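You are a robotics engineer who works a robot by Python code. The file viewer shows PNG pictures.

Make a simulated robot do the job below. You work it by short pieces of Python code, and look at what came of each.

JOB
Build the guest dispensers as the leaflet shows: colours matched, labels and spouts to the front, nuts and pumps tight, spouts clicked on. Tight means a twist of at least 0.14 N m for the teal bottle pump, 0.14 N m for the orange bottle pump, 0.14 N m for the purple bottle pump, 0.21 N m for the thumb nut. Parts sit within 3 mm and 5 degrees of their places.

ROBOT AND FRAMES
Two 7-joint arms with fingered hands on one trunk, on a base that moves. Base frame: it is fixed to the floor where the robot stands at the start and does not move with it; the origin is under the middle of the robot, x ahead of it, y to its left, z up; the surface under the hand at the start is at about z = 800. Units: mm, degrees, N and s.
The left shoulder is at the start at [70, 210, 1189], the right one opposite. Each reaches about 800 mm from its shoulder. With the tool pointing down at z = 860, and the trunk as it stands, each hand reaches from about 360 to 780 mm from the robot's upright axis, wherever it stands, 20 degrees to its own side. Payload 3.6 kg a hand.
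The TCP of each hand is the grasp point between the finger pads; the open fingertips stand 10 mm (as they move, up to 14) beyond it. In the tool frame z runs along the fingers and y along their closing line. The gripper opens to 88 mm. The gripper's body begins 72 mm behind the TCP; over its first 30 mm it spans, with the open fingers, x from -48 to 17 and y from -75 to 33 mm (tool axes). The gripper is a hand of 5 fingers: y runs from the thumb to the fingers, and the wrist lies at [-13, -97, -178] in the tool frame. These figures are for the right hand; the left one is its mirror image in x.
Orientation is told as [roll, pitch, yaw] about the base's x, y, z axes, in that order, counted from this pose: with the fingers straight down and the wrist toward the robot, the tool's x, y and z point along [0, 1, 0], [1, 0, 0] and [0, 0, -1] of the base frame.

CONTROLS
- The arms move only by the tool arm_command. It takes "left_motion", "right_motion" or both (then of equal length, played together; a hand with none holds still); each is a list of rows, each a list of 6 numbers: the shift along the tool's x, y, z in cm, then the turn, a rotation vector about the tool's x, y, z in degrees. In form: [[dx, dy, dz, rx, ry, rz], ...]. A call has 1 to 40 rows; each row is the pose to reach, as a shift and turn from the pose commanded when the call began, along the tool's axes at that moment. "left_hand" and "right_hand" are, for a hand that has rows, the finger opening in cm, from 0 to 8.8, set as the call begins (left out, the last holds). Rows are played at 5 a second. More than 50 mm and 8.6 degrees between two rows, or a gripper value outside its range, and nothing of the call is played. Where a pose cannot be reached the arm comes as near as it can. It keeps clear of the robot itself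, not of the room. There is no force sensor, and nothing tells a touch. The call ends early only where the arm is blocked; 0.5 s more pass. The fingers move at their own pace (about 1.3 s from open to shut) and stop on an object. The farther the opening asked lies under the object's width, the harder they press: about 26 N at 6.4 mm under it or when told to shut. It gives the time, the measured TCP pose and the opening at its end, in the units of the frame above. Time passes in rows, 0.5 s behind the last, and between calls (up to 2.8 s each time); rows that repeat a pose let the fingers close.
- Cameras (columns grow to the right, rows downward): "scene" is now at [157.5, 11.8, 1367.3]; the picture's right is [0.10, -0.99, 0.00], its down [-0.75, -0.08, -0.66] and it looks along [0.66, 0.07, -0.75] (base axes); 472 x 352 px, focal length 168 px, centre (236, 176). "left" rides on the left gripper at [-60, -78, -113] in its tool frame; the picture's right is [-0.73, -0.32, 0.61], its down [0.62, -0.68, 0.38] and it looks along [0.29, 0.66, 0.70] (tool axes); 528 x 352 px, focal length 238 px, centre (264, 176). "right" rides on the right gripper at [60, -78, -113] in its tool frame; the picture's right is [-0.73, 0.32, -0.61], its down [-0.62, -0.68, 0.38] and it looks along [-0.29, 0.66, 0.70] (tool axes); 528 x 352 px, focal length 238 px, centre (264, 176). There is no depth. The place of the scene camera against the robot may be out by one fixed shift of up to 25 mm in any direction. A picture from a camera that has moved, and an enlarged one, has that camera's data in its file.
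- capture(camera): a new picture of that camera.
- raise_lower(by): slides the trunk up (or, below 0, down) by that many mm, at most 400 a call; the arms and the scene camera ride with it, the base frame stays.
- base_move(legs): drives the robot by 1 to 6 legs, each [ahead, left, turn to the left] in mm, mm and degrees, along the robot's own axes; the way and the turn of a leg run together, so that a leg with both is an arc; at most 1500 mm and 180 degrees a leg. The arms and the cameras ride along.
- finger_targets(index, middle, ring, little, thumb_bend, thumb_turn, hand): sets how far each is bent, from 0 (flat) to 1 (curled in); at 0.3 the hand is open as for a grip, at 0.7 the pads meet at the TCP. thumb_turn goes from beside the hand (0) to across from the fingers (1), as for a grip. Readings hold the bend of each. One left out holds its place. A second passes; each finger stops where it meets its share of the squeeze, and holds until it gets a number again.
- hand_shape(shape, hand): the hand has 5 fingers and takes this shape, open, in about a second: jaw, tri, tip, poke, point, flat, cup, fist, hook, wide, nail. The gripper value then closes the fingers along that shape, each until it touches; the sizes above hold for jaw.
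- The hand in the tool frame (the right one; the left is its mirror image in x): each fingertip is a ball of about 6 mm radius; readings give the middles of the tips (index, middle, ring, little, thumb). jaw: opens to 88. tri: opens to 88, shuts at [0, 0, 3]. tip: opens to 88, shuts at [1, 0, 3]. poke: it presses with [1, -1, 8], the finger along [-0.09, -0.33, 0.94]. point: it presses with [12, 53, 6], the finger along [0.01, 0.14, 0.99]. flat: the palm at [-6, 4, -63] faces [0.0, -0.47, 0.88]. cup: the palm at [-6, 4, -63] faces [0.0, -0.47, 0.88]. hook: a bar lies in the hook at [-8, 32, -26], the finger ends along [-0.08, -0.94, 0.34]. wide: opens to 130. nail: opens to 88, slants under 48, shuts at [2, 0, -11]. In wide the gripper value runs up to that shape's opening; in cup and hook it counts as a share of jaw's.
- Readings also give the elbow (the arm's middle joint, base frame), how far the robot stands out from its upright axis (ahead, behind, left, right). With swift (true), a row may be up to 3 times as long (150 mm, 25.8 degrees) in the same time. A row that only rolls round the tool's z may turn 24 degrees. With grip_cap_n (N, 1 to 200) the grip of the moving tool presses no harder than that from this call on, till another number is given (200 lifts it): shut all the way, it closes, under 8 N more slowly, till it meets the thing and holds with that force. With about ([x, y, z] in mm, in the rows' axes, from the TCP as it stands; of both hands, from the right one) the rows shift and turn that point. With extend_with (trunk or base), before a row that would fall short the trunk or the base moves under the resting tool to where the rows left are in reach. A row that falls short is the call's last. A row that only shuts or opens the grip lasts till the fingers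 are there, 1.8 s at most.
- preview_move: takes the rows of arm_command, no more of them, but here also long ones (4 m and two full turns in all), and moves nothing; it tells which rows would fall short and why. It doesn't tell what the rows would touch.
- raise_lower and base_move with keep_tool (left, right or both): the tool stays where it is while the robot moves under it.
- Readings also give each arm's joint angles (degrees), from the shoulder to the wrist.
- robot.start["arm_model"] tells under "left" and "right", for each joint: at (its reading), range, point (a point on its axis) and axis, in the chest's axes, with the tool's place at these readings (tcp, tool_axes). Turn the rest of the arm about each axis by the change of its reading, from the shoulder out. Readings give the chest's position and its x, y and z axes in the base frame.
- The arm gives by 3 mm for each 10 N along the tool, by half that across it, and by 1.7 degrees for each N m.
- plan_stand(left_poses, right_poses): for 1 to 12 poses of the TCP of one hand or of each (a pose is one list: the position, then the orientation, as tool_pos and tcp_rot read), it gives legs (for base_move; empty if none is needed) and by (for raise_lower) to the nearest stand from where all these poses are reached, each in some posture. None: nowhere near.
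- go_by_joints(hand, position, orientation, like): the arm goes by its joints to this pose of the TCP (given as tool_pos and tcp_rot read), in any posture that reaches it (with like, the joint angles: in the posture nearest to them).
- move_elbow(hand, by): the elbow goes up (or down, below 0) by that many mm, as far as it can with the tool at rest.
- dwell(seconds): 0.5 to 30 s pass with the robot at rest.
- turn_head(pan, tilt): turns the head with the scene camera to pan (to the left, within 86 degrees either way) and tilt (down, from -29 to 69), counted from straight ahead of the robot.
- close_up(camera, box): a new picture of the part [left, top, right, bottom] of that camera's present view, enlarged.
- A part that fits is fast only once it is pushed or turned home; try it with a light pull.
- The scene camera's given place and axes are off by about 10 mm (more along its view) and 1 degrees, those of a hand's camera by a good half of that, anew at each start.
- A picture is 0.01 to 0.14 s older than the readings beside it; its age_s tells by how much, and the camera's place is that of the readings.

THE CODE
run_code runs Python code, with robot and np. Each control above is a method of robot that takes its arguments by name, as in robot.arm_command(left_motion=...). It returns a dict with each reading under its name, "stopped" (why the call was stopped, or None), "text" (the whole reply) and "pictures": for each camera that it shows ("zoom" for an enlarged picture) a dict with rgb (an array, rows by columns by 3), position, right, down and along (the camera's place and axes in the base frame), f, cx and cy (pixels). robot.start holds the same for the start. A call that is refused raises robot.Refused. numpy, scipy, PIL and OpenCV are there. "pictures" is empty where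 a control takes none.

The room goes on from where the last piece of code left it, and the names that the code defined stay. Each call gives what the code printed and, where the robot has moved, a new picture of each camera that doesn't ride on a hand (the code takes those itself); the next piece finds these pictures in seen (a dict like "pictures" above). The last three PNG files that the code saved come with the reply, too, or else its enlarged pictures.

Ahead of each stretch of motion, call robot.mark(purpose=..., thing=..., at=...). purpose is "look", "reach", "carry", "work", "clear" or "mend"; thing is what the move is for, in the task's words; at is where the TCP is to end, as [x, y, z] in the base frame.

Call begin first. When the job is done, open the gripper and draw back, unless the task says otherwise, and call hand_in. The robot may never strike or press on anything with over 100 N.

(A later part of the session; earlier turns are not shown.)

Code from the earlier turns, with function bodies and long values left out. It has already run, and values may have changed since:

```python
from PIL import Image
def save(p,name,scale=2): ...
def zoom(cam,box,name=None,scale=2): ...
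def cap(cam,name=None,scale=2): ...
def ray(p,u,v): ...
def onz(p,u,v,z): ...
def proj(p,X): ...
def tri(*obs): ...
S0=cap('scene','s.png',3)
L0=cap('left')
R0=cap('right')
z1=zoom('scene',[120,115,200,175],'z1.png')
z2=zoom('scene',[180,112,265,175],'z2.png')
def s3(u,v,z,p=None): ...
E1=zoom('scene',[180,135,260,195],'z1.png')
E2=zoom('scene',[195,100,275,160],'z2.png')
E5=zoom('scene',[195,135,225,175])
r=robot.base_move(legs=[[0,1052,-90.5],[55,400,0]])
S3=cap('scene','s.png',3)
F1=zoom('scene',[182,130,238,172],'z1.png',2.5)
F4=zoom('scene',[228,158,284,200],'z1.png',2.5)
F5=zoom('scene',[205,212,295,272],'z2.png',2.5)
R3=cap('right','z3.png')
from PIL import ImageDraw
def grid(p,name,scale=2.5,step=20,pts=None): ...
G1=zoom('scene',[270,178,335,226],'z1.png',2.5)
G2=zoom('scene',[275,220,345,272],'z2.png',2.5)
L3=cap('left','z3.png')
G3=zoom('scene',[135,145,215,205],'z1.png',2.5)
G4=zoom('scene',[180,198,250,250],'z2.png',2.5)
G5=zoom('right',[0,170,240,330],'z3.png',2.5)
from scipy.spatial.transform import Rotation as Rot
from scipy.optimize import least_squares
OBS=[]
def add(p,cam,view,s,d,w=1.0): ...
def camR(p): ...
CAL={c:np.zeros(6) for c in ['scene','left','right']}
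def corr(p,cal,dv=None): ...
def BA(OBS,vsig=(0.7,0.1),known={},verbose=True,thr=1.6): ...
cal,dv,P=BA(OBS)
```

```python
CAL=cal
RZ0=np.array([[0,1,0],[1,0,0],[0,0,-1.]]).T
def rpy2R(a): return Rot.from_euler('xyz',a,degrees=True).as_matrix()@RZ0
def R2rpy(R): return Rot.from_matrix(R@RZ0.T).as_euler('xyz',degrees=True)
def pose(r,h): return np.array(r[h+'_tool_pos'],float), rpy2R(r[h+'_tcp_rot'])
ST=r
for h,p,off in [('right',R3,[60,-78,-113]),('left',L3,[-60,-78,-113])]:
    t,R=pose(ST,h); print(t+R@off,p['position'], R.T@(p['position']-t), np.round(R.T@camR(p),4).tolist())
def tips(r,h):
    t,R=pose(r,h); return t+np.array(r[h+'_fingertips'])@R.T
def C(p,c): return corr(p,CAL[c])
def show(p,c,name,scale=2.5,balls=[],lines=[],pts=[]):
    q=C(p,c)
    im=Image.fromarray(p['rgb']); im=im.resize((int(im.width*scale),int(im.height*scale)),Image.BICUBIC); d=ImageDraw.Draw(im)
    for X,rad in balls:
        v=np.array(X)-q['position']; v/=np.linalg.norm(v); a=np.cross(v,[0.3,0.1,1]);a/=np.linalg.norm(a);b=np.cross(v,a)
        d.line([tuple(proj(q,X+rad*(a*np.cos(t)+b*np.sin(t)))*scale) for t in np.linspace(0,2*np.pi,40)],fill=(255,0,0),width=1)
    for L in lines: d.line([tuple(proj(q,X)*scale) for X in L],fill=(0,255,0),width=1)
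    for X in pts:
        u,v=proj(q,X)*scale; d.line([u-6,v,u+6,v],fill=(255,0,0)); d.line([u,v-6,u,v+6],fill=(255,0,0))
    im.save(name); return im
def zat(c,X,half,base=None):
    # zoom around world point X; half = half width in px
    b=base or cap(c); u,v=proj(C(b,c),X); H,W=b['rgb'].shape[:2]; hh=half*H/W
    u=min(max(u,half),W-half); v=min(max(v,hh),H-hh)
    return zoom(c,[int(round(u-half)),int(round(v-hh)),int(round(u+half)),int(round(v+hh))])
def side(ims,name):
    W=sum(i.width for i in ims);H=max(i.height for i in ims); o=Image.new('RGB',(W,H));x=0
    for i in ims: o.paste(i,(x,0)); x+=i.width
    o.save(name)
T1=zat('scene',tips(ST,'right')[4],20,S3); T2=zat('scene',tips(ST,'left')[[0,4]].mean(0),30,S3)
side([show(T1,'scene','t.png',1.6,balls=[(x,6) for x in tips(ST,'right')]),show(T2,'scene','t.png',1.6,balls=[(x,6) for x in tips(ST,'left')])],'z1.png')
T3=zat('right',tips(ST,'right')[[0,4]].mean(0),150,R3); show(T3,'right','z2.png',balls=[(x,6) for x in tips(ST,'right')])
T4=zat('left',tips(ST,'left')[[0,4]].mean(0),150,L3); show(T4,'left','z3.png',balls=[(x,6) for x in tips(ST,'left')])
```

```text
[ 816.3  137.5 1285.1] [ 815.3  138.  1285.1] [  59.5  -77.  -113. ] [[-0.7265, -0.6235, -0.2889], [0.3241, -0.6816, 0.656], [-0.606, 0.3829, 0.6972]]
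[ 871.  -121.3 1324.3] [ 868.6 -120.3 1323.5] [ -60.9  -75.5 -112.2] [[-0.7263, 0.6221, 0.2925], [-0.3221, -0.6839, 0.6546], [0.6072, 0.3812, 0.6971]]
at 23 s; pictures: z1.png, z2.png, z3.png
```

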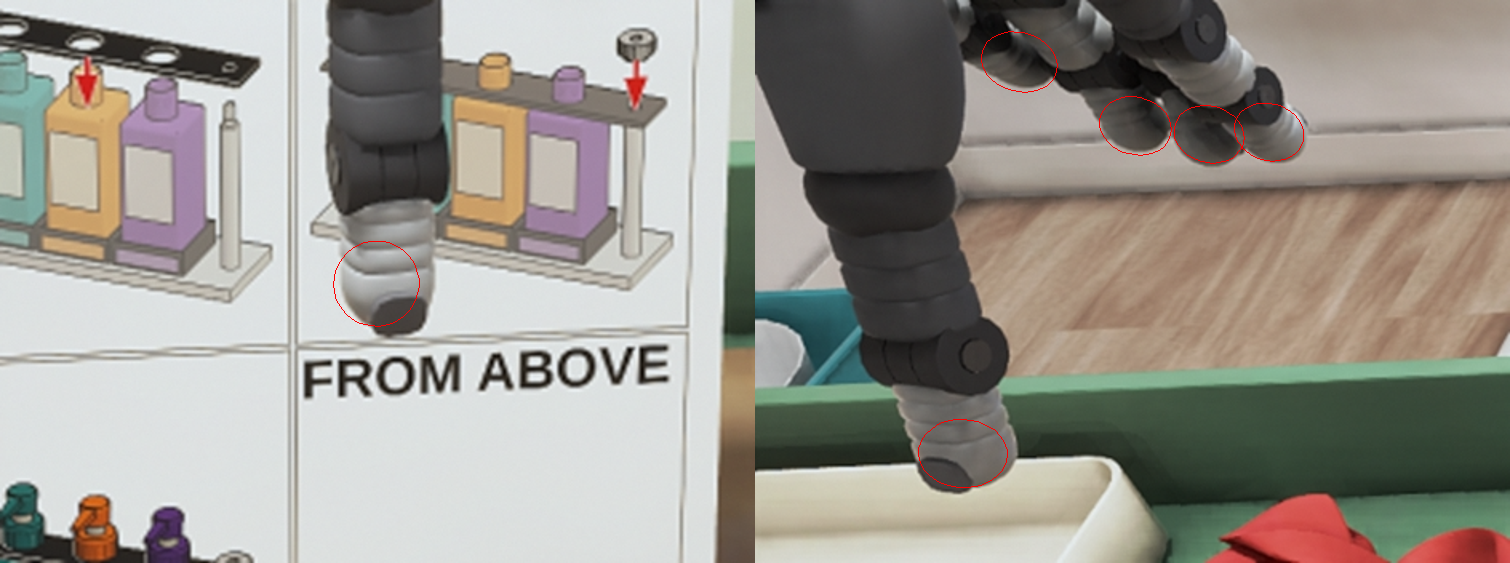

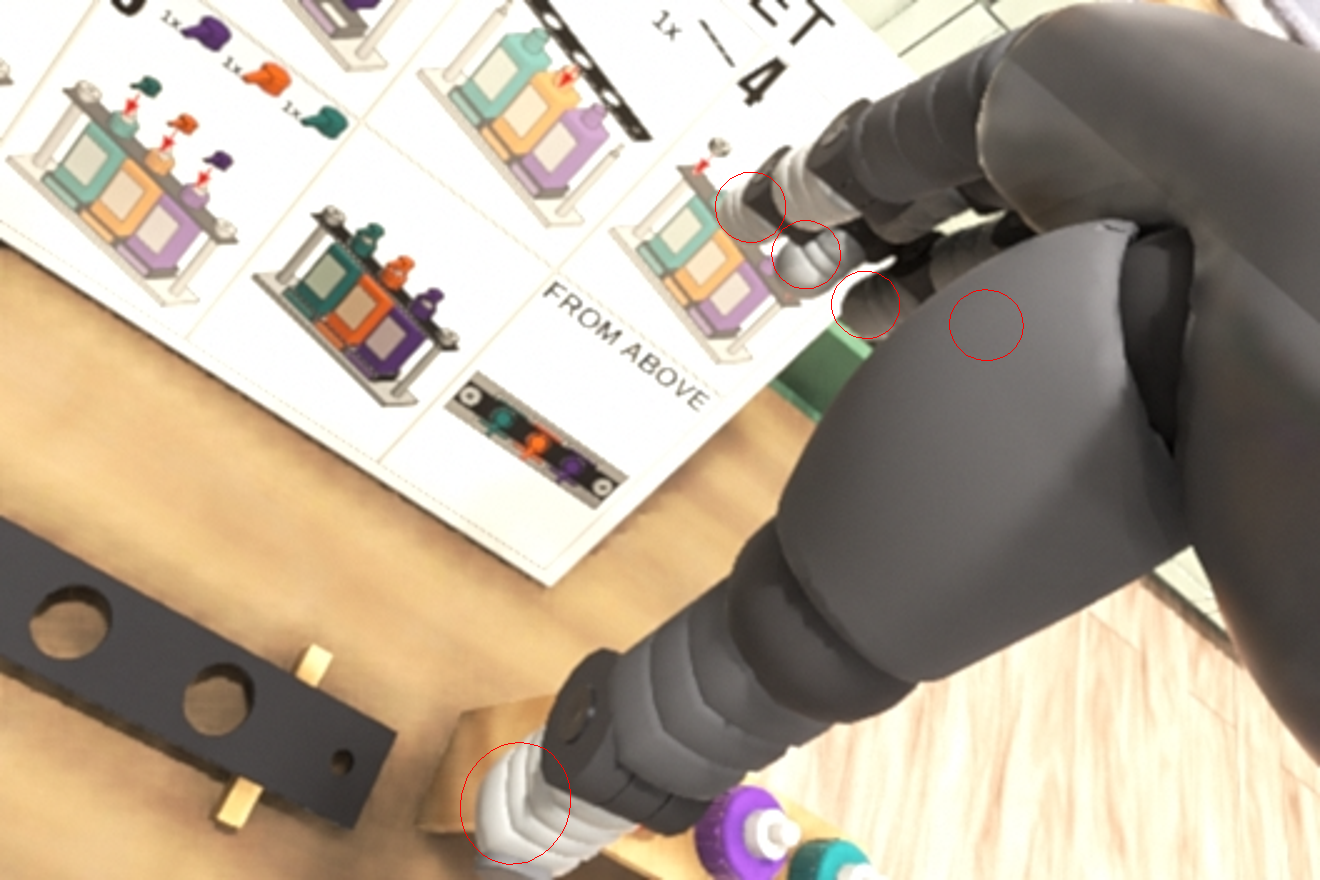

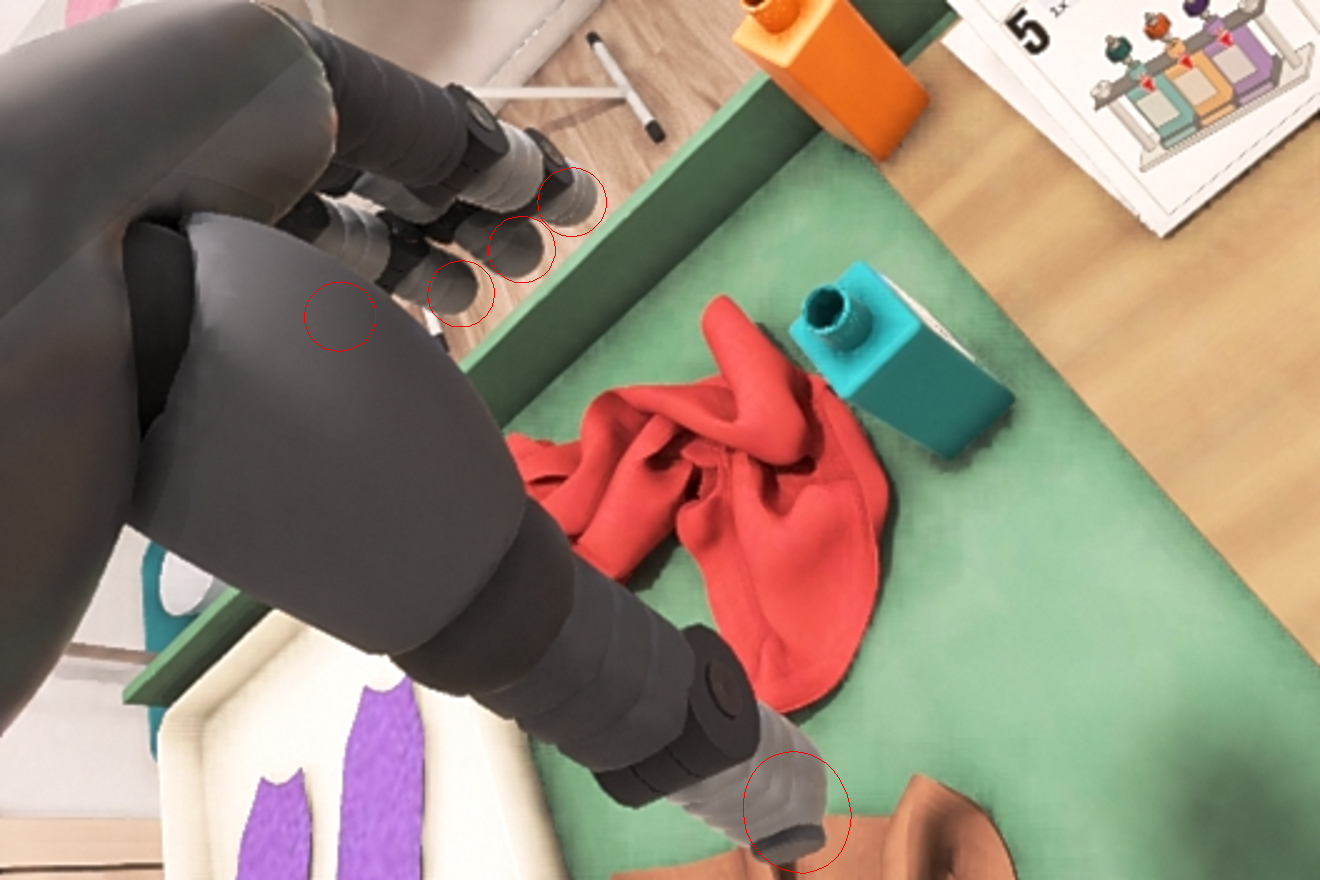

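```python
def Z(p,s,u,v,z,c='scene'): return onz(C(p,c),u/s,v/s,z)
def TR(*o): return tri(*[(C(p,c),u/s,v/s) for p,c,s,u,v in o])
print('leaf TL',TR((F1,'scene',2.5,60,68),(S0,'scene',3,846,497),(L3,'left',2,575,133)))
print('leaf BL',TR((G3,'scene',2.5,834,771),(L3,'left',2,769,349),(R3,'right',2,71,240)))
print('leaf BR',TR((F4,'scene',2.5,1041,731),(G5,'right',2.5,1286,419)))
print('leaf TR',TR((S3,'scene',3,845,392),(S0,'scene',3,331,478)))
# pockets: outer top corners, F5 & z2
print('p1 FL',TR((F5,'scene',2.5,239,590),(z2,'scene',2,596,283)))
print('p1 BL',TR((F5,'scene',2.5,236,395),(z2,'scene',2,591,357),(G4,'scene',2.5,723,686)))
print('p3 FR',TR((F5,'scene',2.5,901,541),(z2,'scene',2,205,268)))
print('p3 BR',TR((F5,'scene',2.5,858,353),(z2,'scene',2,178,342)))
print('purple top',TR((G4,'scene',2.5,228,222),(z2,'scene',2,839,308)),TR((G4,'scene',2.5,452,192),(z2,'scene',2,704,308)),TR((G4,'scene',2.5,226,410),(z2,'scene',2,829,235)),TR((G4,'scene',2.5,458,378),(z2,'scene',2,705,235)))
print('purple bottom',Z(G4,2.5,312,665,809.5),Z(G4,2.5,517,636,809.5),Z(z2,2,699,533,809.5),Z(z2,2,817,535,809.5))
print('teal bottom',Z(G3,2.5,364,862,797.5),Z(G3,2.5,518,847,797.5),Z(G3,2.5,536,738,797.5))
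print('orange bottom',Z(G3,2.5,680,460,809.5),Z(G3,2.5,793,442,809.5))
print('post shoulder',TR((G4,'scene',2.5,559,602),(z2,'scene',2,653,121),(E2,'scene',2,166,309)))
print('base front',[Z(S3,3,708,979,z) for z in (150,200,250,300)])
print('table edge',Z(G2,2.5,1158,826,797.5))
```

```text
leaf TL (array([ 469.2,  -75.2, 1077.5]), [0.4, 1.6, 1.5])
leaf BL (array([618.9, -71.5, 816.6]), [0.3, 0.2, 0.3])
leaf BR (array([605.6, 348.9, 814.2]), [0.7, 0.7])
leaf TR (array([ 459.9,  351.4, 1072. ]), [3.7, 3.7])
p1 FL (array([896.4,  85.2, 842.8]), [0.2, 0.2])
p1 BL (array([841.6,  82.9, 842.6]), [0.6, 0.8, 0.2])
p3 FR (array([890.9, 267.9, 842.9]), [0.0, 0.0])
p3 BR (array([836. , 266.6, 842. ]), [0.3, 0.3])
purple top (array([770.9, -21.6, 928. ]), [0.8, 0.8]) (array([765.4,  28.4, 928.6]), [1.9, 1.9]) (array([817.5, -16.2, 928.5]), [0.1, 0.1]) (array([812.2,  32.2, 929. ]), [0.6, 0.6])
purple bottom [817.1 -16.9 809.5] [811.9  31.5 809.5] [768.2  28.5 809.5] [771.7 -21.9 809.5]
teal bottom [ 635.5 -225.6  797.5] [ 631.5 -176.7  797.5] [ 585.7 -181.3  797.5]
orange bottom [ 464.1 -152.6  809.5] [ 456.1 -111.9  809.5]
post shoulder (array([870.1,  57.9, 942.8]), [0.7, 0.5, 0.4])
base front [array([1053. ,  125.5,  150. ]), array([1055.9,  125.3,  200. ]), array([1058.7,  125. ,  250. ]), array([1061.5,  124.8,  300. ])]
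table edge [951.6 517.3 797.5]
at 23 s; pictures: none, as the robot has not moved
```

```python
def Rz(a): return Rot.from_euler('z',a,degrees=True).as_matrix()
def rect(c,yaw,a,b,R=None):
    R=Rz(yaw) if R is None else R
    return [np.array(c)+R@[sx*a/2,sy*b/2,0] for sx,sy in [(1,1),(1,-1),(-1,-1),(-1,1),(1,1)]]
def circ(c,rad,R=np.eye(3)): return [np.array(c)+R@[rad*np.cos(t),rad*np.sin(t),0] for t in np.linspace(0,2*np.pi,37)]
def bottle(top,yaw,R=None,w=50,d=50):
    R=Rz(yaw) if R is None else R; top=np.array(top,float); z=R[:,2]
    a=rect(top-25*z,0,d,w,R); b=rect(top-145*z,0,d,w,R)
    return [a,b,circ(top,11.5,R),circ(top-25*z,11.5,R)]+[[a[i],b[i]] for i in range(4)]
SC=(P['PL']+P['PR'])/2; SY=1.55; SC[2]=0
def sp(x,y,z): return SC+Rz(SY)@[x,y,z]
def standL():
    L=[rect(sp(0,0,821.7),SY,75,269)]
    for y in (-62,0,62): L+= [rect(sp(0,y,842.5),SY,56,59),rect(sp(0,y,842.5),SY,50,53),rect(sp(0,y,821.7),SY,50,53)]
    for y in (-118,118): L+=[circ(sp(0,y,942.8),7),circ(sp(0,y,960),4)]
    return L
H1=zat('scene',sp(0,0,835),30,S3)
show(H1,'scene','z1.png',3,lines=standL())
show(G4,'scene','z2.png',lines=bottle(P['kp'],96,w=48,d=50)+standL())
show(G3,'scene','z3.png',lines=bottle(P['kt'],95,w=48,d=50)+bottle(P['ko'],101,w=48,d=50))
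```

```text
at 23 s; pictures: z1.png, z2.png, z3.png
```

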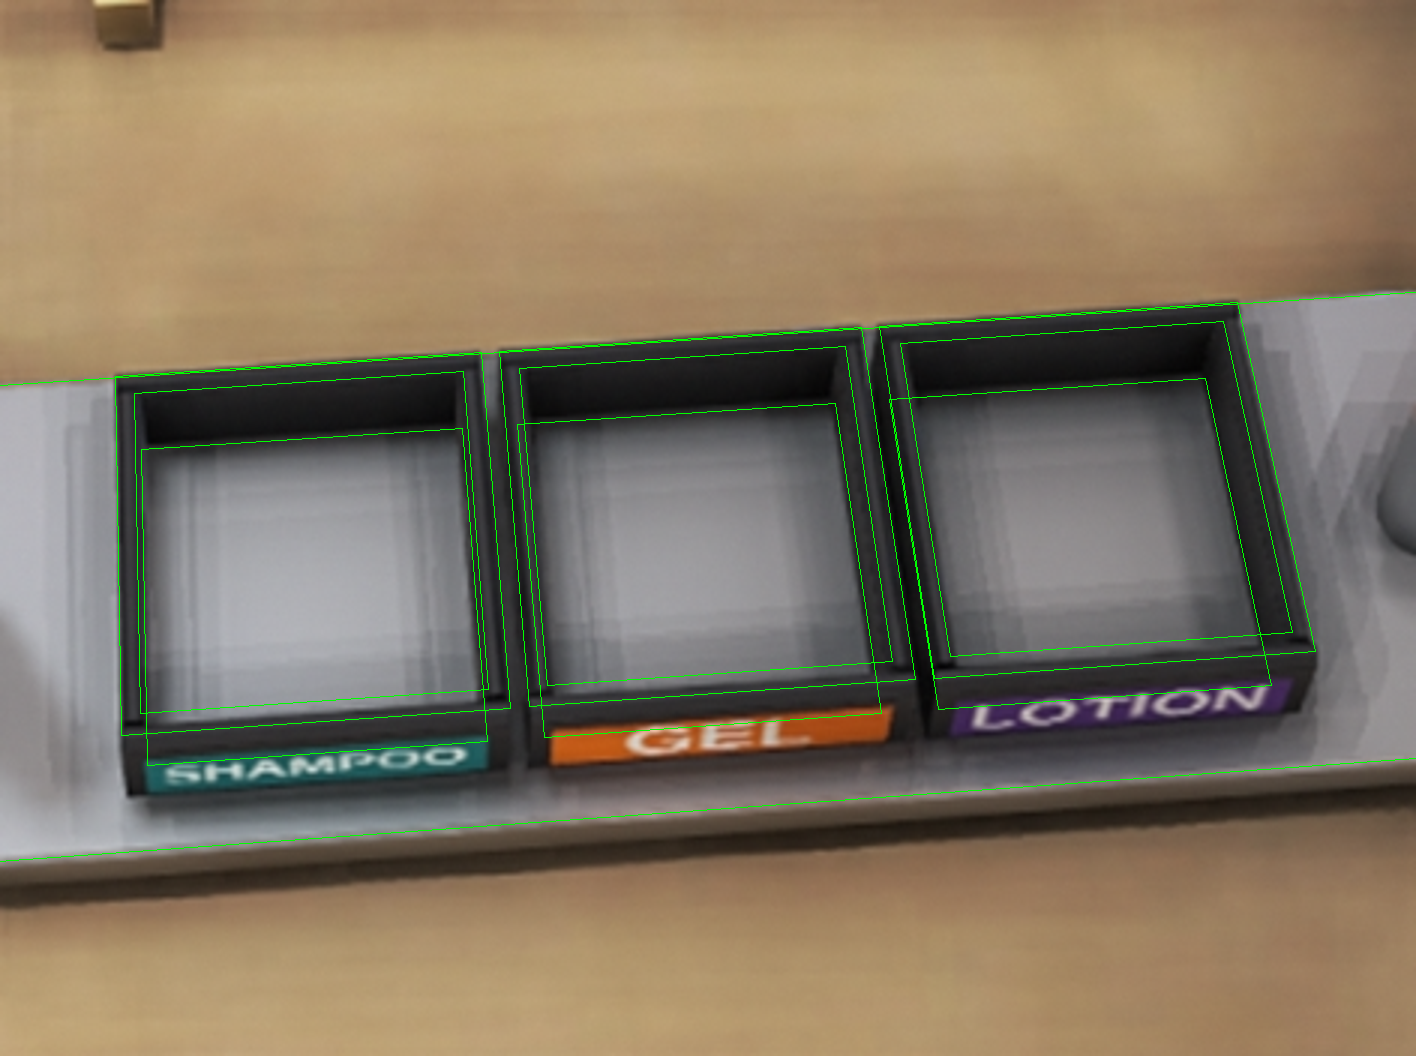

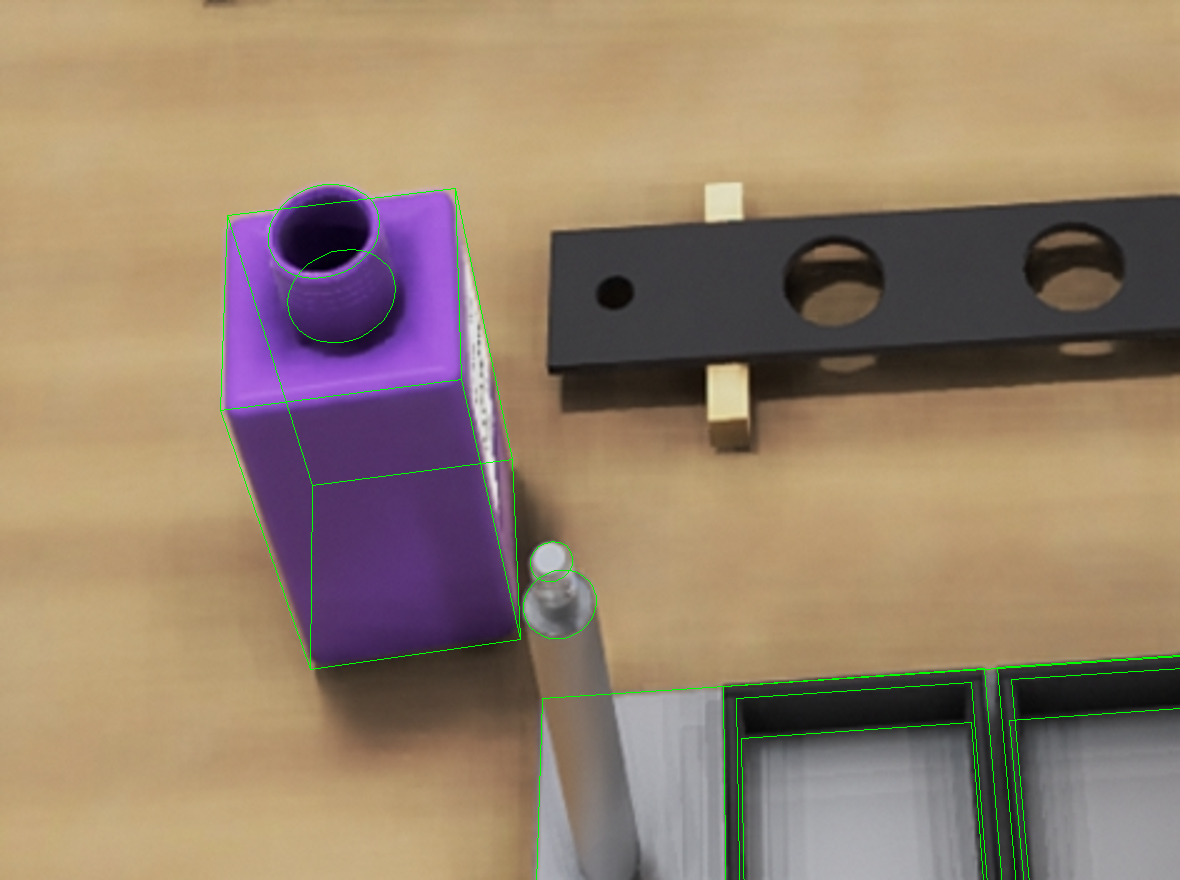

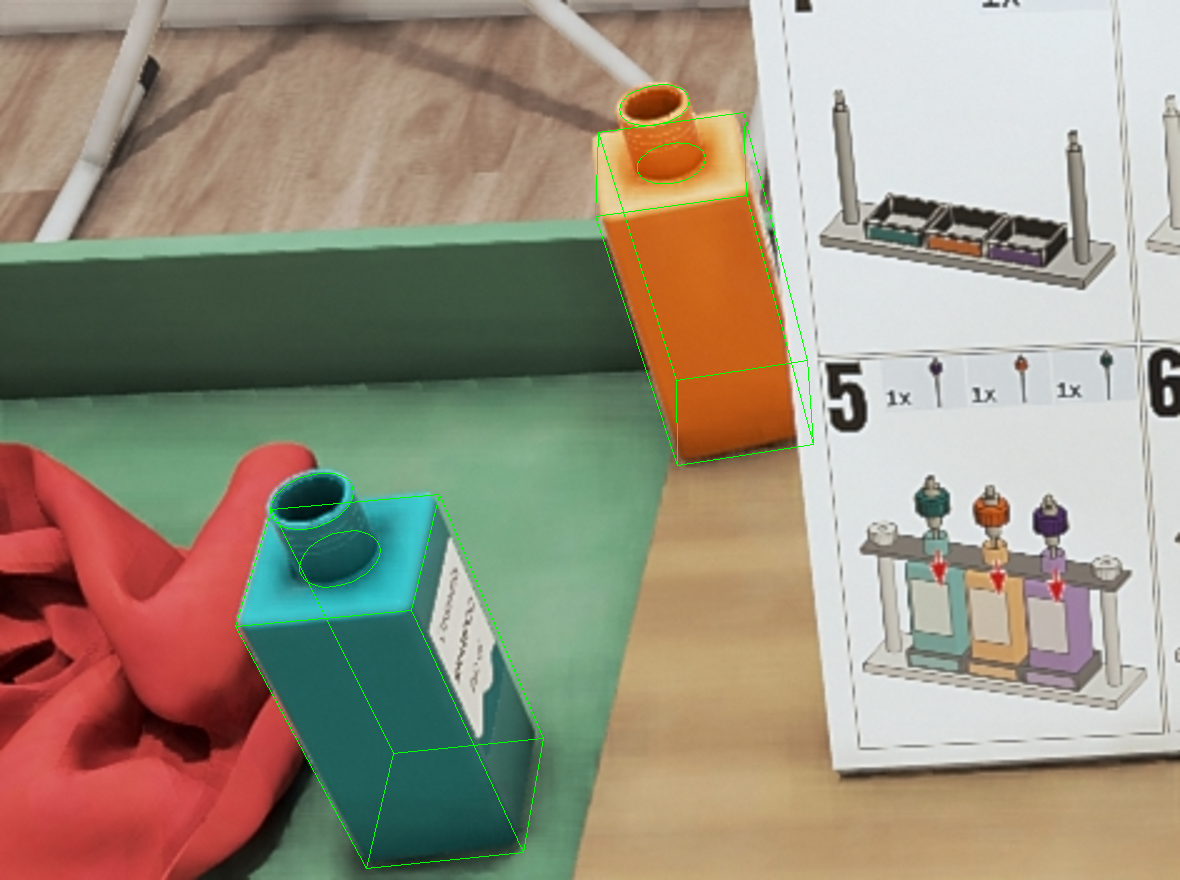

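```python
def enh(p,g=0.5):
    q=dict(p); q['rgb']=(255*(p['rgb']/255.)**g).astype(np.uint8); return q
show(enh(H1),'scene','z1.png',3)
show(enh(E5),'scene','z2.png',3,lines=standL())
im=show(E2,'scene','z3.png',4,lines=bottle(P['kp'],96,w=48,d=50)+bottle(P['kt'],95,w=48,d=50)); im.crop((450,130,1450,1030)).save('z3.png')
```

```text
at 23 s; pictures: z1.png, z2.png, z3.png
```

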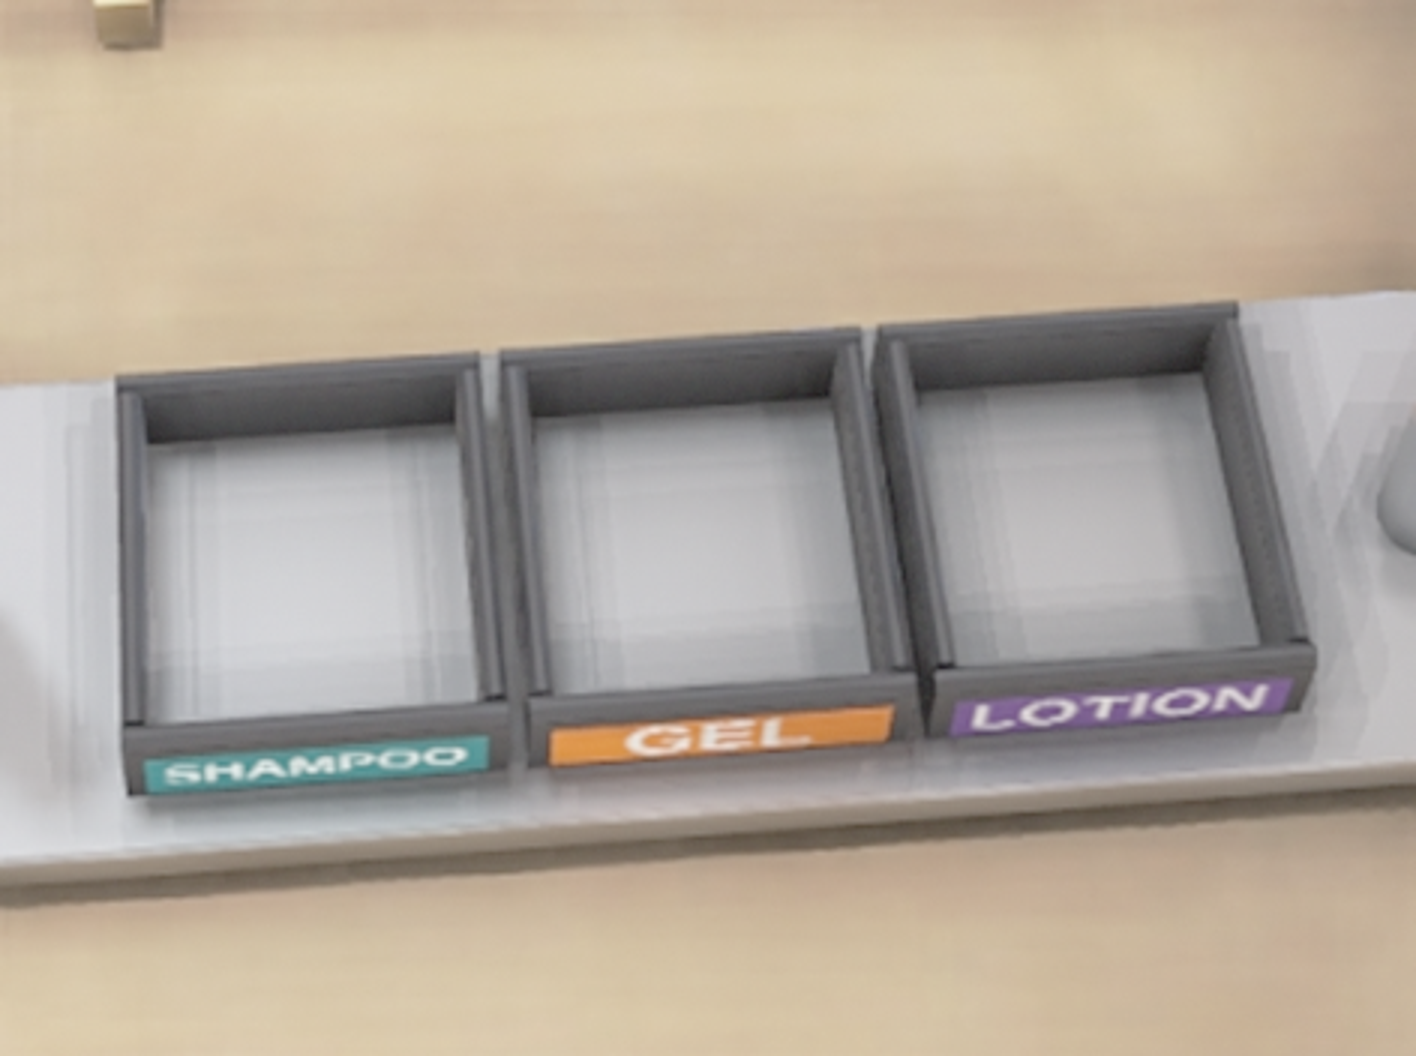

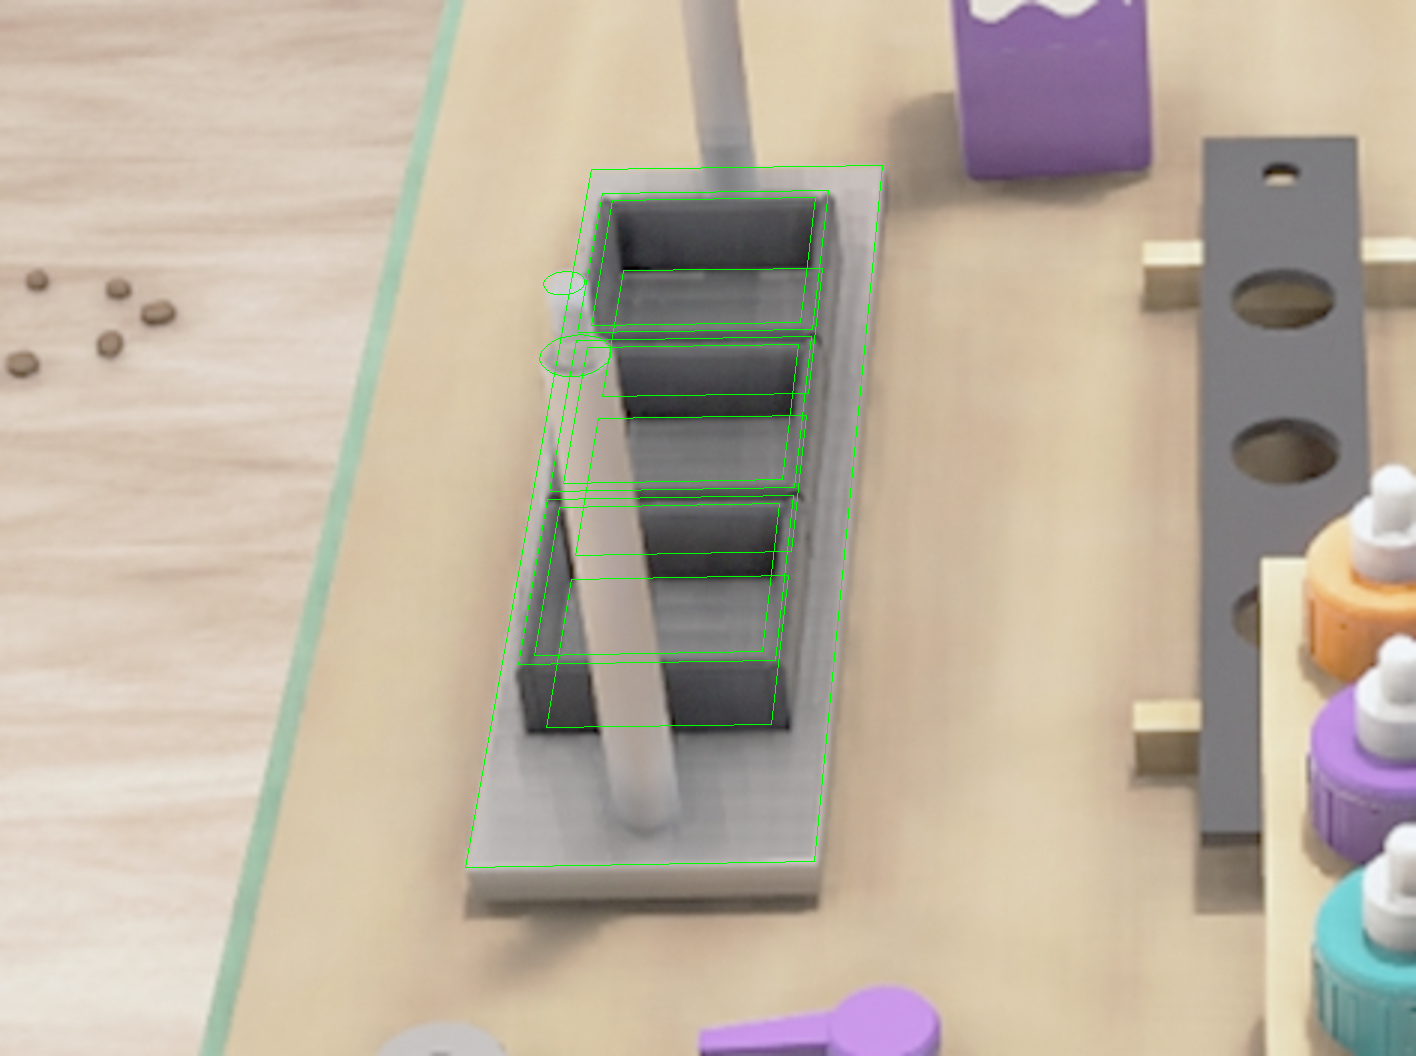

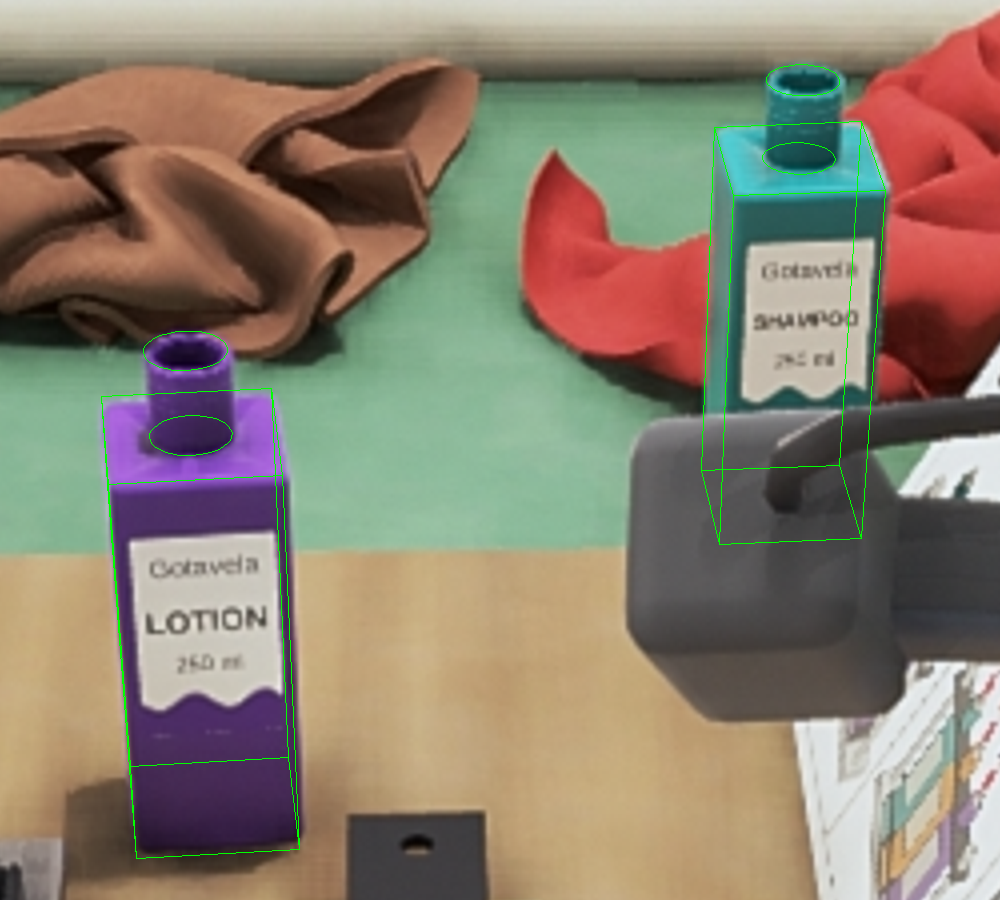

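```python
AM=robot.start['arm_model']
def rod(a,th):
    K=np.array([[0,-a[2],a[1]],[a[2],0,-a[0]],[-a[1],a[0],0]]); return np.eye(3)+np.sin(th)*K+(1-np.cos(th))*K@K
MOD={}
for h in AM:
    m=AM[h]; ax=np.array(m['axis']); ax/=np.linalg.norm(ax,axis=1)[:,None]
    U,_,Vt=np.linalg.svd(np.array(m['tool_axes']).T)
    MOD[h]=(np.array(m['at']),np.array(m['range']),np.array(m['point']),ax,np.array(m['tcp']),U@Vt)
def FK(h,q,full=False):
    at,rg,pt,ax,tcp,Rt=MOD[h]; R=np.eye(3);t=np.zeros(3); Ps=[];As=[]
    for i in range(7):
        Ps.append(R@pt[i]+t);As.append(R@ax[i])
        Ri=rod(ax[i],np.radians(q[i]-at[i])); t=t+R@(pt[i]-Ri@pt[i]); R=R@Ri
    if full: return R@tcp+t,R@Rt,np.array(Ps),np.array(As)
    return R@tcp+t,R@Rt
def chest(r): return np.array(r['chest position']),np.array(r['chest axes']).T
def IK(h,t,R,ch,q0,it=60,center=0.0):
    c,Rc=ch; t=Rc.T@(np.array(t)-c); R=Rc.T@R; q=np.array(q0,float); rg=MOD[h][1]; lo=rg[:,0]+3;hi=rg[:,1]-3; mid=rg.mean(1);sp_=(hi-lo)/2
    for k in range(it):
        p,Rr,Ps,As=FK(h,q,True)
        e=np.r_[t-p,200*Rot.from_matrix(R@Rr.T).as_rotvec()]
        if np.linalg.norm(e)<0.2 and (center==0 or k>it//2): break
        J=np.r_[np.cross(As,p-Ps).T,200*As.T]
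        free=np.ones(7)
        for _ in range(2):
            Jf=J*free; Ji=Jf.T@np.linalg.inv(Jf@Jf.T+100*np.eye(6)); dq=np.degrees(Ji@e)
            if center and k<it//2: dq+=(np.eye(7)-Ji@Jf)@(-center*((q-mid)/sp_)**5*free)
            free=free*~(((q<=lo)&(dq<0))|((q>=hi)&(dq>0)))
        dq*=min(1,15/np.abs(dq).max()); q=np.clip(q+dq,lo,hi)
    return q,np.linalg.norm(e)
def margin(h,q): rg=MOD[h][1]; return np.minimum(q-rg[:,0],rg[:,1]-q).min()
for h in ['left','right']:
    p,R=FK(h,ST[h+'_joint angles']); c,Rc=chest(ST); print(c+Rc@p,ST[h+'_tool_pos'])
def Y(yaw,tilt=0,pitch=0): return Rz(yaw)@RZ0@Rot.from_euler('y',tilt,degrees=True).as_matrix()@Rot.from_euler('x',pitch,degrees=True).as_matrix()
def sweep(h,t,ch,q0,f=Y):
    q,e=IK(h,t,f(180),ch,q0,center=20); out={}
    for sg in (1,-1):
        qq=q.copy();y=180
        while abs(y-180)<260:
            q2,e=IK(h,t,f(y+sg*10),ch,qq,it=40,center=20)
            if e>1: break
            qq=q2;y+=sg*10
        out[sg]=(y-180,np.round(qq).tolist())
    return np.round(q).tolist(),out
for h,t in [('left',sp(0,-62,955)),('left',sp(0,0,955)),('left',sp(0,-118,955)),('right',sp(0,0,955)),('right',sp(0,118,955))]:
    print(h,t,sweep(h,t,chest(ST),ST[h+'_joint angles']))
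```

```text
[ 794.1 -177.5 1213.1] [791.1, -178.3, 1211.1]
[ 743.4  200.8 1173.9] [740.4, 200.3, 1172.2]
left [868.8 113.5 955. ] ([-63.0, 144.0, 38.0, 136.0, 34.0, -46.0, 123.0], {1: (0, [-63.0, 144.0, 38.0, 136.0, 34.0, -46.0, 123.0]), -1: (0, [-63.0, 144.0, 38.0, 136.0, 34.0, -46.0, 123.0])})
left [867.1 175.4 955. ] ([-63.0, 144.0, 45.0, 133.0, 45.0, -40.0, 116.0], {1: (0, [-63.0, 144.0, 45.0, 133.0, 45.0, -40.0, 116.0]), -1: (0, [-63.0, 144.0, 45.0, 133.0, 45.0, -40.0, 116.0])})
left [870.3  57.5 955. ] ([-63.0, 144.0, 34.0, 136.0, 31.0, -49.0, 125.0], {1: (0, [-63.0, 144.0, 34.0, 136.0, 31.0, -49.0, 125.0]), -1: (0, [-63.0, 144.0, 34.0, 136.0, 31.0, -49.0, 125.0])})
right [867.1 175.4 955. ] ([97.0, 20.0, -130.0, 126.0, -145.0, 73.0, -56.0], {1: (70, [97.0, 36.0, -130.0, 117.0, -120.0, 20.0, -155.0]), -1: (-260, [72.0, 40.0, -95.0, 105.0, -81.0, 49.0, 133.0])})
right [863.9 293.4 955. ] ([72.0, 56.0, -105.0, 132.0, -157.0, 72.0, -89.0], {1: (60, [105.0, 54.0, -141.0, 119.0, -111.0, 15.0, -169.0]), -1: (-260, [70.0, 57.0, -93.0, 104.0, -70.0, 55.0, 112.0])})
at 23 s; pictures: none, as the robot has not moved
```

```python
from scipy.spatial.transform import Slerp
CMD={h:pose(ST,h) for h in ['left','right']}
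def rows_for(h,poses,base=None):
    t0,R0_=base or CMD[h]
    return [list(map(float,np.r_[R0_.T@(np.array(t)-t0)/10,np.degrees(Rot.from_matrix(R0_.T@R).as_rotvec())])) for t,R in poses]
def prev(h,poses,base=None):
    try:
        r=robot.preview_move(**{h+'_motion':rows_for(h,poses,base)}); return r['text']
    except robot.Refused as e: return 'REFUSED '+str(e)
kt=P['kt'];ko=P['ko'];kp=P['kp']
print(prev('left',[(kt+[0,0,60],Y(200)),(kt+[0,0,-12],Y(200)),(kt+[0,0,100],Y(200)),(sp(0,-62,1050),Y(107)),(sp(0,-62,955),Y(107))]))
print(prev('left',[(ko+[0,0,60],Y(180)),(ko+[0,0,-12],Y(180))]))
print(prev('right',[(kp+[0,0,60],Y(276)),(kp+[0,0,-45],Y(276)),(kp+[0,0,100],Y(276)),(sp(0,62,1050),Y(181.5)),(sp(0,62,922),Y(181.5))]))
print(robot.plan_stand(left_poses=[list(ko+[0,0,-12])+[0,0,180]])['text'])
```

```text
left hand would fall short: row 1, 2, 3, 4, 5 (row 1: joint 1, 2 at its end (1 is at the shoulder); short by 17.0 mm and 1.0 degrees; another posture of the arm reaches the last pose; with extend_with the robot looks for a place from which the rows are in reach)
left fingertips at the last pose, as now bent (base frame): [[860.0, 163.0, 954.0], [846.0, 160.0, 953.0], [833.0, 156.0, 956.0], [821.0, 150.0, 972.0], [884.0, 67.0, 955.0]]
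left hand would fall short: row 1, 2 (row 1: joint 1, 2 at its end (1 is at the shoulder); short by 165.0 mm and 1.0 degrees; no clear posture reaches the last pose from here; it does with the base 200.0 mm ahead and 0.0 to the left; with extend_with the robot looks for a place from which the rows are in reach)
left fingertips at the last pose, as now bent (base frame): [[390.0, -128.0, 941.0], [389.0, -142.0, 940.0], [389.0, -156.0, 943.0], [391.0, -169.0, 959.0], [489.0, -133.0, 942.0]]
right hand would fall short: row 1, 2, 3, 4 (row 1: joint 7 at its end (1 is at the shoulder); short by 76.0 mm and 28.0 degrees; another posture of the arm reaches the last pose; with extend_with the robot looks for a place from which the rows are in reach)
right fingertips at the last pose, as now bent (base frame): [[817.0, 232.0, 921.0], [816.0, 246.0, 920.0], [816.0, 260.0, 923.0], [817.0, 273.0, 939.0], [916.0, 240.0, 922.0]]
legs: [[0.0, 225.0, 0.0], [0.0, 0.0, -60.0]]
by: -100.0
at 23 s; pictures: scene
```

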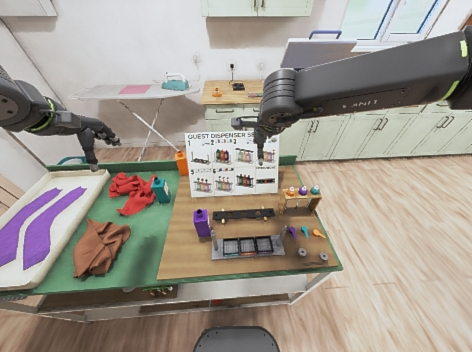

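```python
rng=np.random.default_rng(0)
def chest_at(x,y,hd,z): return np.array([x,y,z],float),Rz(hd)
def sols(h,t,R,ch,n=25):
    rg=MOD[h][1]; out=[]
    for i in range(n):
        q,e=IK(h,t,R,ch,rng.uniform(rg[:,0],rg[:,1]),it=60,center=25)
        if e<1 and not any(np.abs(q-o).max()<25 for o in out): out.append(q)
    return sorted(out,key=lambda q:-margin(h,q))
def elbow(h,q,ch): return ch[0]+ch[1]@FK(h,q,True)[2][3]
def follow(h,q,poses,ch,n=6):
    qs=[];t0,R0_=FK(h,q); t0=ch[0]+ch[1]@t0;R0_=ch[1]@R0_; worst=0;mm=99
    for t,R in poses:
        sl=Slerp([0,1],Rot.from_matrix([R0_,R]))
        for s in np.linspace(0,1,n+1)[1:]:
            q,e=IK(h,t0+(t-t0)*s,sl(s).as_matrix(),ch,q,it=24,center=10); worst=max(worst,e); mm=min(mm,margin(h,q))
        qs.append(np.round(q).astype(int).tolist()); t0,R0_=t,R
    return round(worst,1),round(mm),qs
ch=chest_at(1275,20,150,1230)
seq=[(kt+[0,0,-10],Y(185)),(kt+[0,0,100],Y(185)),(sp(0,-62,1030),Y(91.5)),(sp(0,-62,957),Y(91.5)),(sp(0,-62,1030),Y(91.5)),(ko+[0,0,50],Y(155)),(ko+[0,0,-10],Y(155)),(ko+[200,-50,100],Y(140)),(sp(0,0,1100),Y(56)),(sp(0,0,957),Y(56))]
for q in sols('left',kt+[0,0,50],Y(185),ch):
    print(np.round(q),elbow('left',q,ch),follow('left',q,seq,ch))
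```

```text
[ 41.  91. -52. 104.  55. -57.  61.] [ 936.5 -380.7 1228.1] (np.float64(2.9), 9, [[35, 87, -55, 100, 48, -50, 67], [39, 93, -43, 105, 61, -63, 57], [62, 62, -64, 133, 75, -63, 10], [63, 62, -80, 130, 65, -51, 11], [77, 64, -80, 133, 77, -56, 12], [78, 47, -68, 24, 88, -54, -23], [73, 39, -52, 11, 81, -49, -34], [50, 98, -55, 100, 99, -48, -8], [90, 47, -82, 111, 112, -66, -33], [73, 46, -87, 108, 99, -55, -39]])
[  51.   91.  -63.  104. -125.   57. -119.] [ 936.6 -380.8 1227.3] (np.float64(126.8), 3, [[43, 87, -64, 100, -132, 50, -113], [45, 92, -49, 105, -119, 63, -124], [75, 64, -78, 133, -103, 57, -168], [87, 62, -107, 130, -115, 40, -162], [93, 64, -99, 133, -101, 49, -166], [90, 60, -103, 54, -94, 40, -169], [83, 58, -103, 50, -94, 32, -169], [23, 100, -32, 108, -95, 42, -169], [-37, 144, 24, 120, -161, -27, -110], [-63, 144, 30, 115, -161, -16, -122]])
[ 72.  91. -84. 104.  55. -57.  61.] [ 936.9 -380.9 1226.1] (np.float64(2.9), 9, [[52, 87, -72, 100, 48, -50, 68], [53, 92, -56, 105, 60, -64, 56], [66, 62, -68, 133, 76, -61, 11], [63, 62, -81, 130, 65, -50, 11], [77, 64, -80, 133, 77, -56, 12], [78, 47, -68, 24, 88, -54, -23], [73, 39, -52, 11, 81, -49, -34], [50, 98, -55, 100, 99, -48, -8], [90, 47, -82, 111, 112, -66, -33], [73, 46, -87, 108, 99, -55, -39]])
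[  91.   91. -102.  104. -125.   57. -119.] [ 937.  -381.  1225.1] (np.float64(126.8), 3, [[57, 87, -78, 100, -132, 50, -112], [55, 92, -58, 105, -120, 64, -124], [75, 64, -79, 133, -103, 57, -168], [87, 62, -107, 130, -115, 40, -162], [93, 64, -99, 133, -101, 49, -166], [90, 60, -103, 54, -94, 40, -169], [83, 58, -103, 50, -94, 32, -169], [23, 100, -32, 108, -95, 42, -169], [-37, 144, 24, 120, -161, -27, -110], [-63, 144, 30, 115, -161, -16, -122]])
[ -26.   88.   16.  104. -126.   59. -121.] [ 938.6 -381.7 1215.2] (np.float64(79.7), 3, [[-37, 107, 1, 100, -130, 36, -95], [-10, 116, -15, 105, -109, 39, -110], [-37, 144, 20, 133, -101, 7, -148], [-59, 135, 31, 130, -133, 16, -130], [-37, 144, 20, 133, -101, 7, -148], [-63, 144, -8, 54, -154, -24, -54], [-63, 144, -9, 64, -134, -14, -74], [-24, 143, -34, 100, -135, -25, -99], [-37, 144, 24, 120, -161, -27, -110], [-63, 144, 30, 115, -161, -16, -122]])
[-18.  86.  10. 104.  53. -61.  58.] [ 940.  -382.  1206.3] (np.float64(80.0), 3, [[-37, 105, 4, 100, 50, -38, 82], [-5, 108, -13, 105, 68, -48, 66], [-45, 132, 32, 133, 83, -20, 22], [-59, 135, 31, 130, 47, -16, 50], [-46, 132, 33, 133, 83, -21, 22], [-63, 134, 12, 55, 161, -22, -26], [-63, 132, 10, 63, 161, -13, -27], [17, 105, -30, 100, 109, -39, -11], [90, 46, -81, 111, 112, -66, -32], [73, 46, -87, 108, 99, -55, -39]])
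[107.  -3. 118. 104. 122.  49.  95.] [ 848.7   12.4 1306. ] (np.float64(352.8), 3, [[97, -2, 119, 100, 132, 50, 93], [114, -4, 115, 105, 112, 48, 100], [129, -20, 144, 127, 97, 78, 28], [114, -20, 144, 122, 106, 78, 23], [129, -20, 144, 127, 97, 78, 28], [89, 24, 109, 24, 103, 56, 126], [79, 30, 104, 11, 111, 50, 132], [93, 46, 112, 5, 98, 78, 117], [95, -7, 144, 5, 41, 78, 98], [79, -8, 144, 5, 43, 78, 93]])
[101.  -5. 112. 104. -57. -54. -80.] [ 850.    25.6 1280.7] (np.float64(303.4), 3, [[89, -6, 112, 100, -46, -56, -80], [108, -6, 109, 105, -65, -55, -77], [129, -20, 144, 127, -83, -78, -152], [114, -20, 144, 122, -74, -78, -157], [129, -20, 144, 127, -83, -78, -152], [87, 24, 102, 24, -69, -58, -53], [76, 30, 79, 10, -44, -52, -46], [92, 45, 87, 5, -57, -78, -62], [96, -6, 144, 5, -152, -78, -81], [78, -8, 144, 5, -133, -78, -87]])
[-36. 144. -26. 104.  21.  -9. 148.] [ 876.3 -211.3 1410. ] (np.float64(80.0), 3, [[-37, 105, 3, 100, 50, -37, 83], [-5, 108, -13, 105, 68, -48, 66], [-45, 132, 32, 133, 83, -20, 22], [-59, 135, 31, 130, 47, -16, 50], [-46, 132, 33, 133, 83, -21, 22], [-63, 134, 12, 55, 161, -22, -26], [-63, 132, 10, 63, 161, -13, -27], [17, 105, -30, 100, 109, -39, -11], [90, 46, -81, 111, 112, -66, -32], [73, 46, -87, 108, 99, -55, -39]])
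at 23 s; pictures: none, as the robot has not moved
```

```python
B1=zoom('scene',[170,270,310,352],'z1.png',2.5)
for z in (200,350):
    for u,v in [(580,1056),(590,1020),(605,995),(640,980),(708,979),(780,978),(812,993),(828,1020),(837,1056)]:
        X=Z(S3,3,u,v,z); d=X[:2]-[1277,118]; print(z,d,round(np.hypot(*d)),end=' | ')
    print()
print(Z(S3,3,875,912,0),Z(S3,3,270,968,0))
```

```text
200 [-131.3 -218.1] 255 | 200 [-175.3 -206.3] 271 | 200 [-207.2 -182.8] 276 | 200 [-225.1 -119.7] 255 | 200 [-221.1    7.3] 221 | 200 [-216.9  142. ] 259 | 200 [-193.8  198. ] 277 | 200 [-157.3  219.9] 270 | 200 [-112.5  226.1] 253 | 
350 [-133.5 -191.9] 234 | 350 [-172.3 -181.5] 250 | 350 [-200.4 -160.9] 257 | 350 [-216.1 -105.2] 240 | 350 [-212.7    6.6] 213 | 350 [-208.9  125.3] 244 | 350 [-188.6  174.6] 257 | 350 [-156.4  194. ] 249 | 350 [-117.   199.4] 231 | 
[944.6 520.1   0. ] [ 986.3 -831.     0. ]
at 23 s; pictures: z1.png
```

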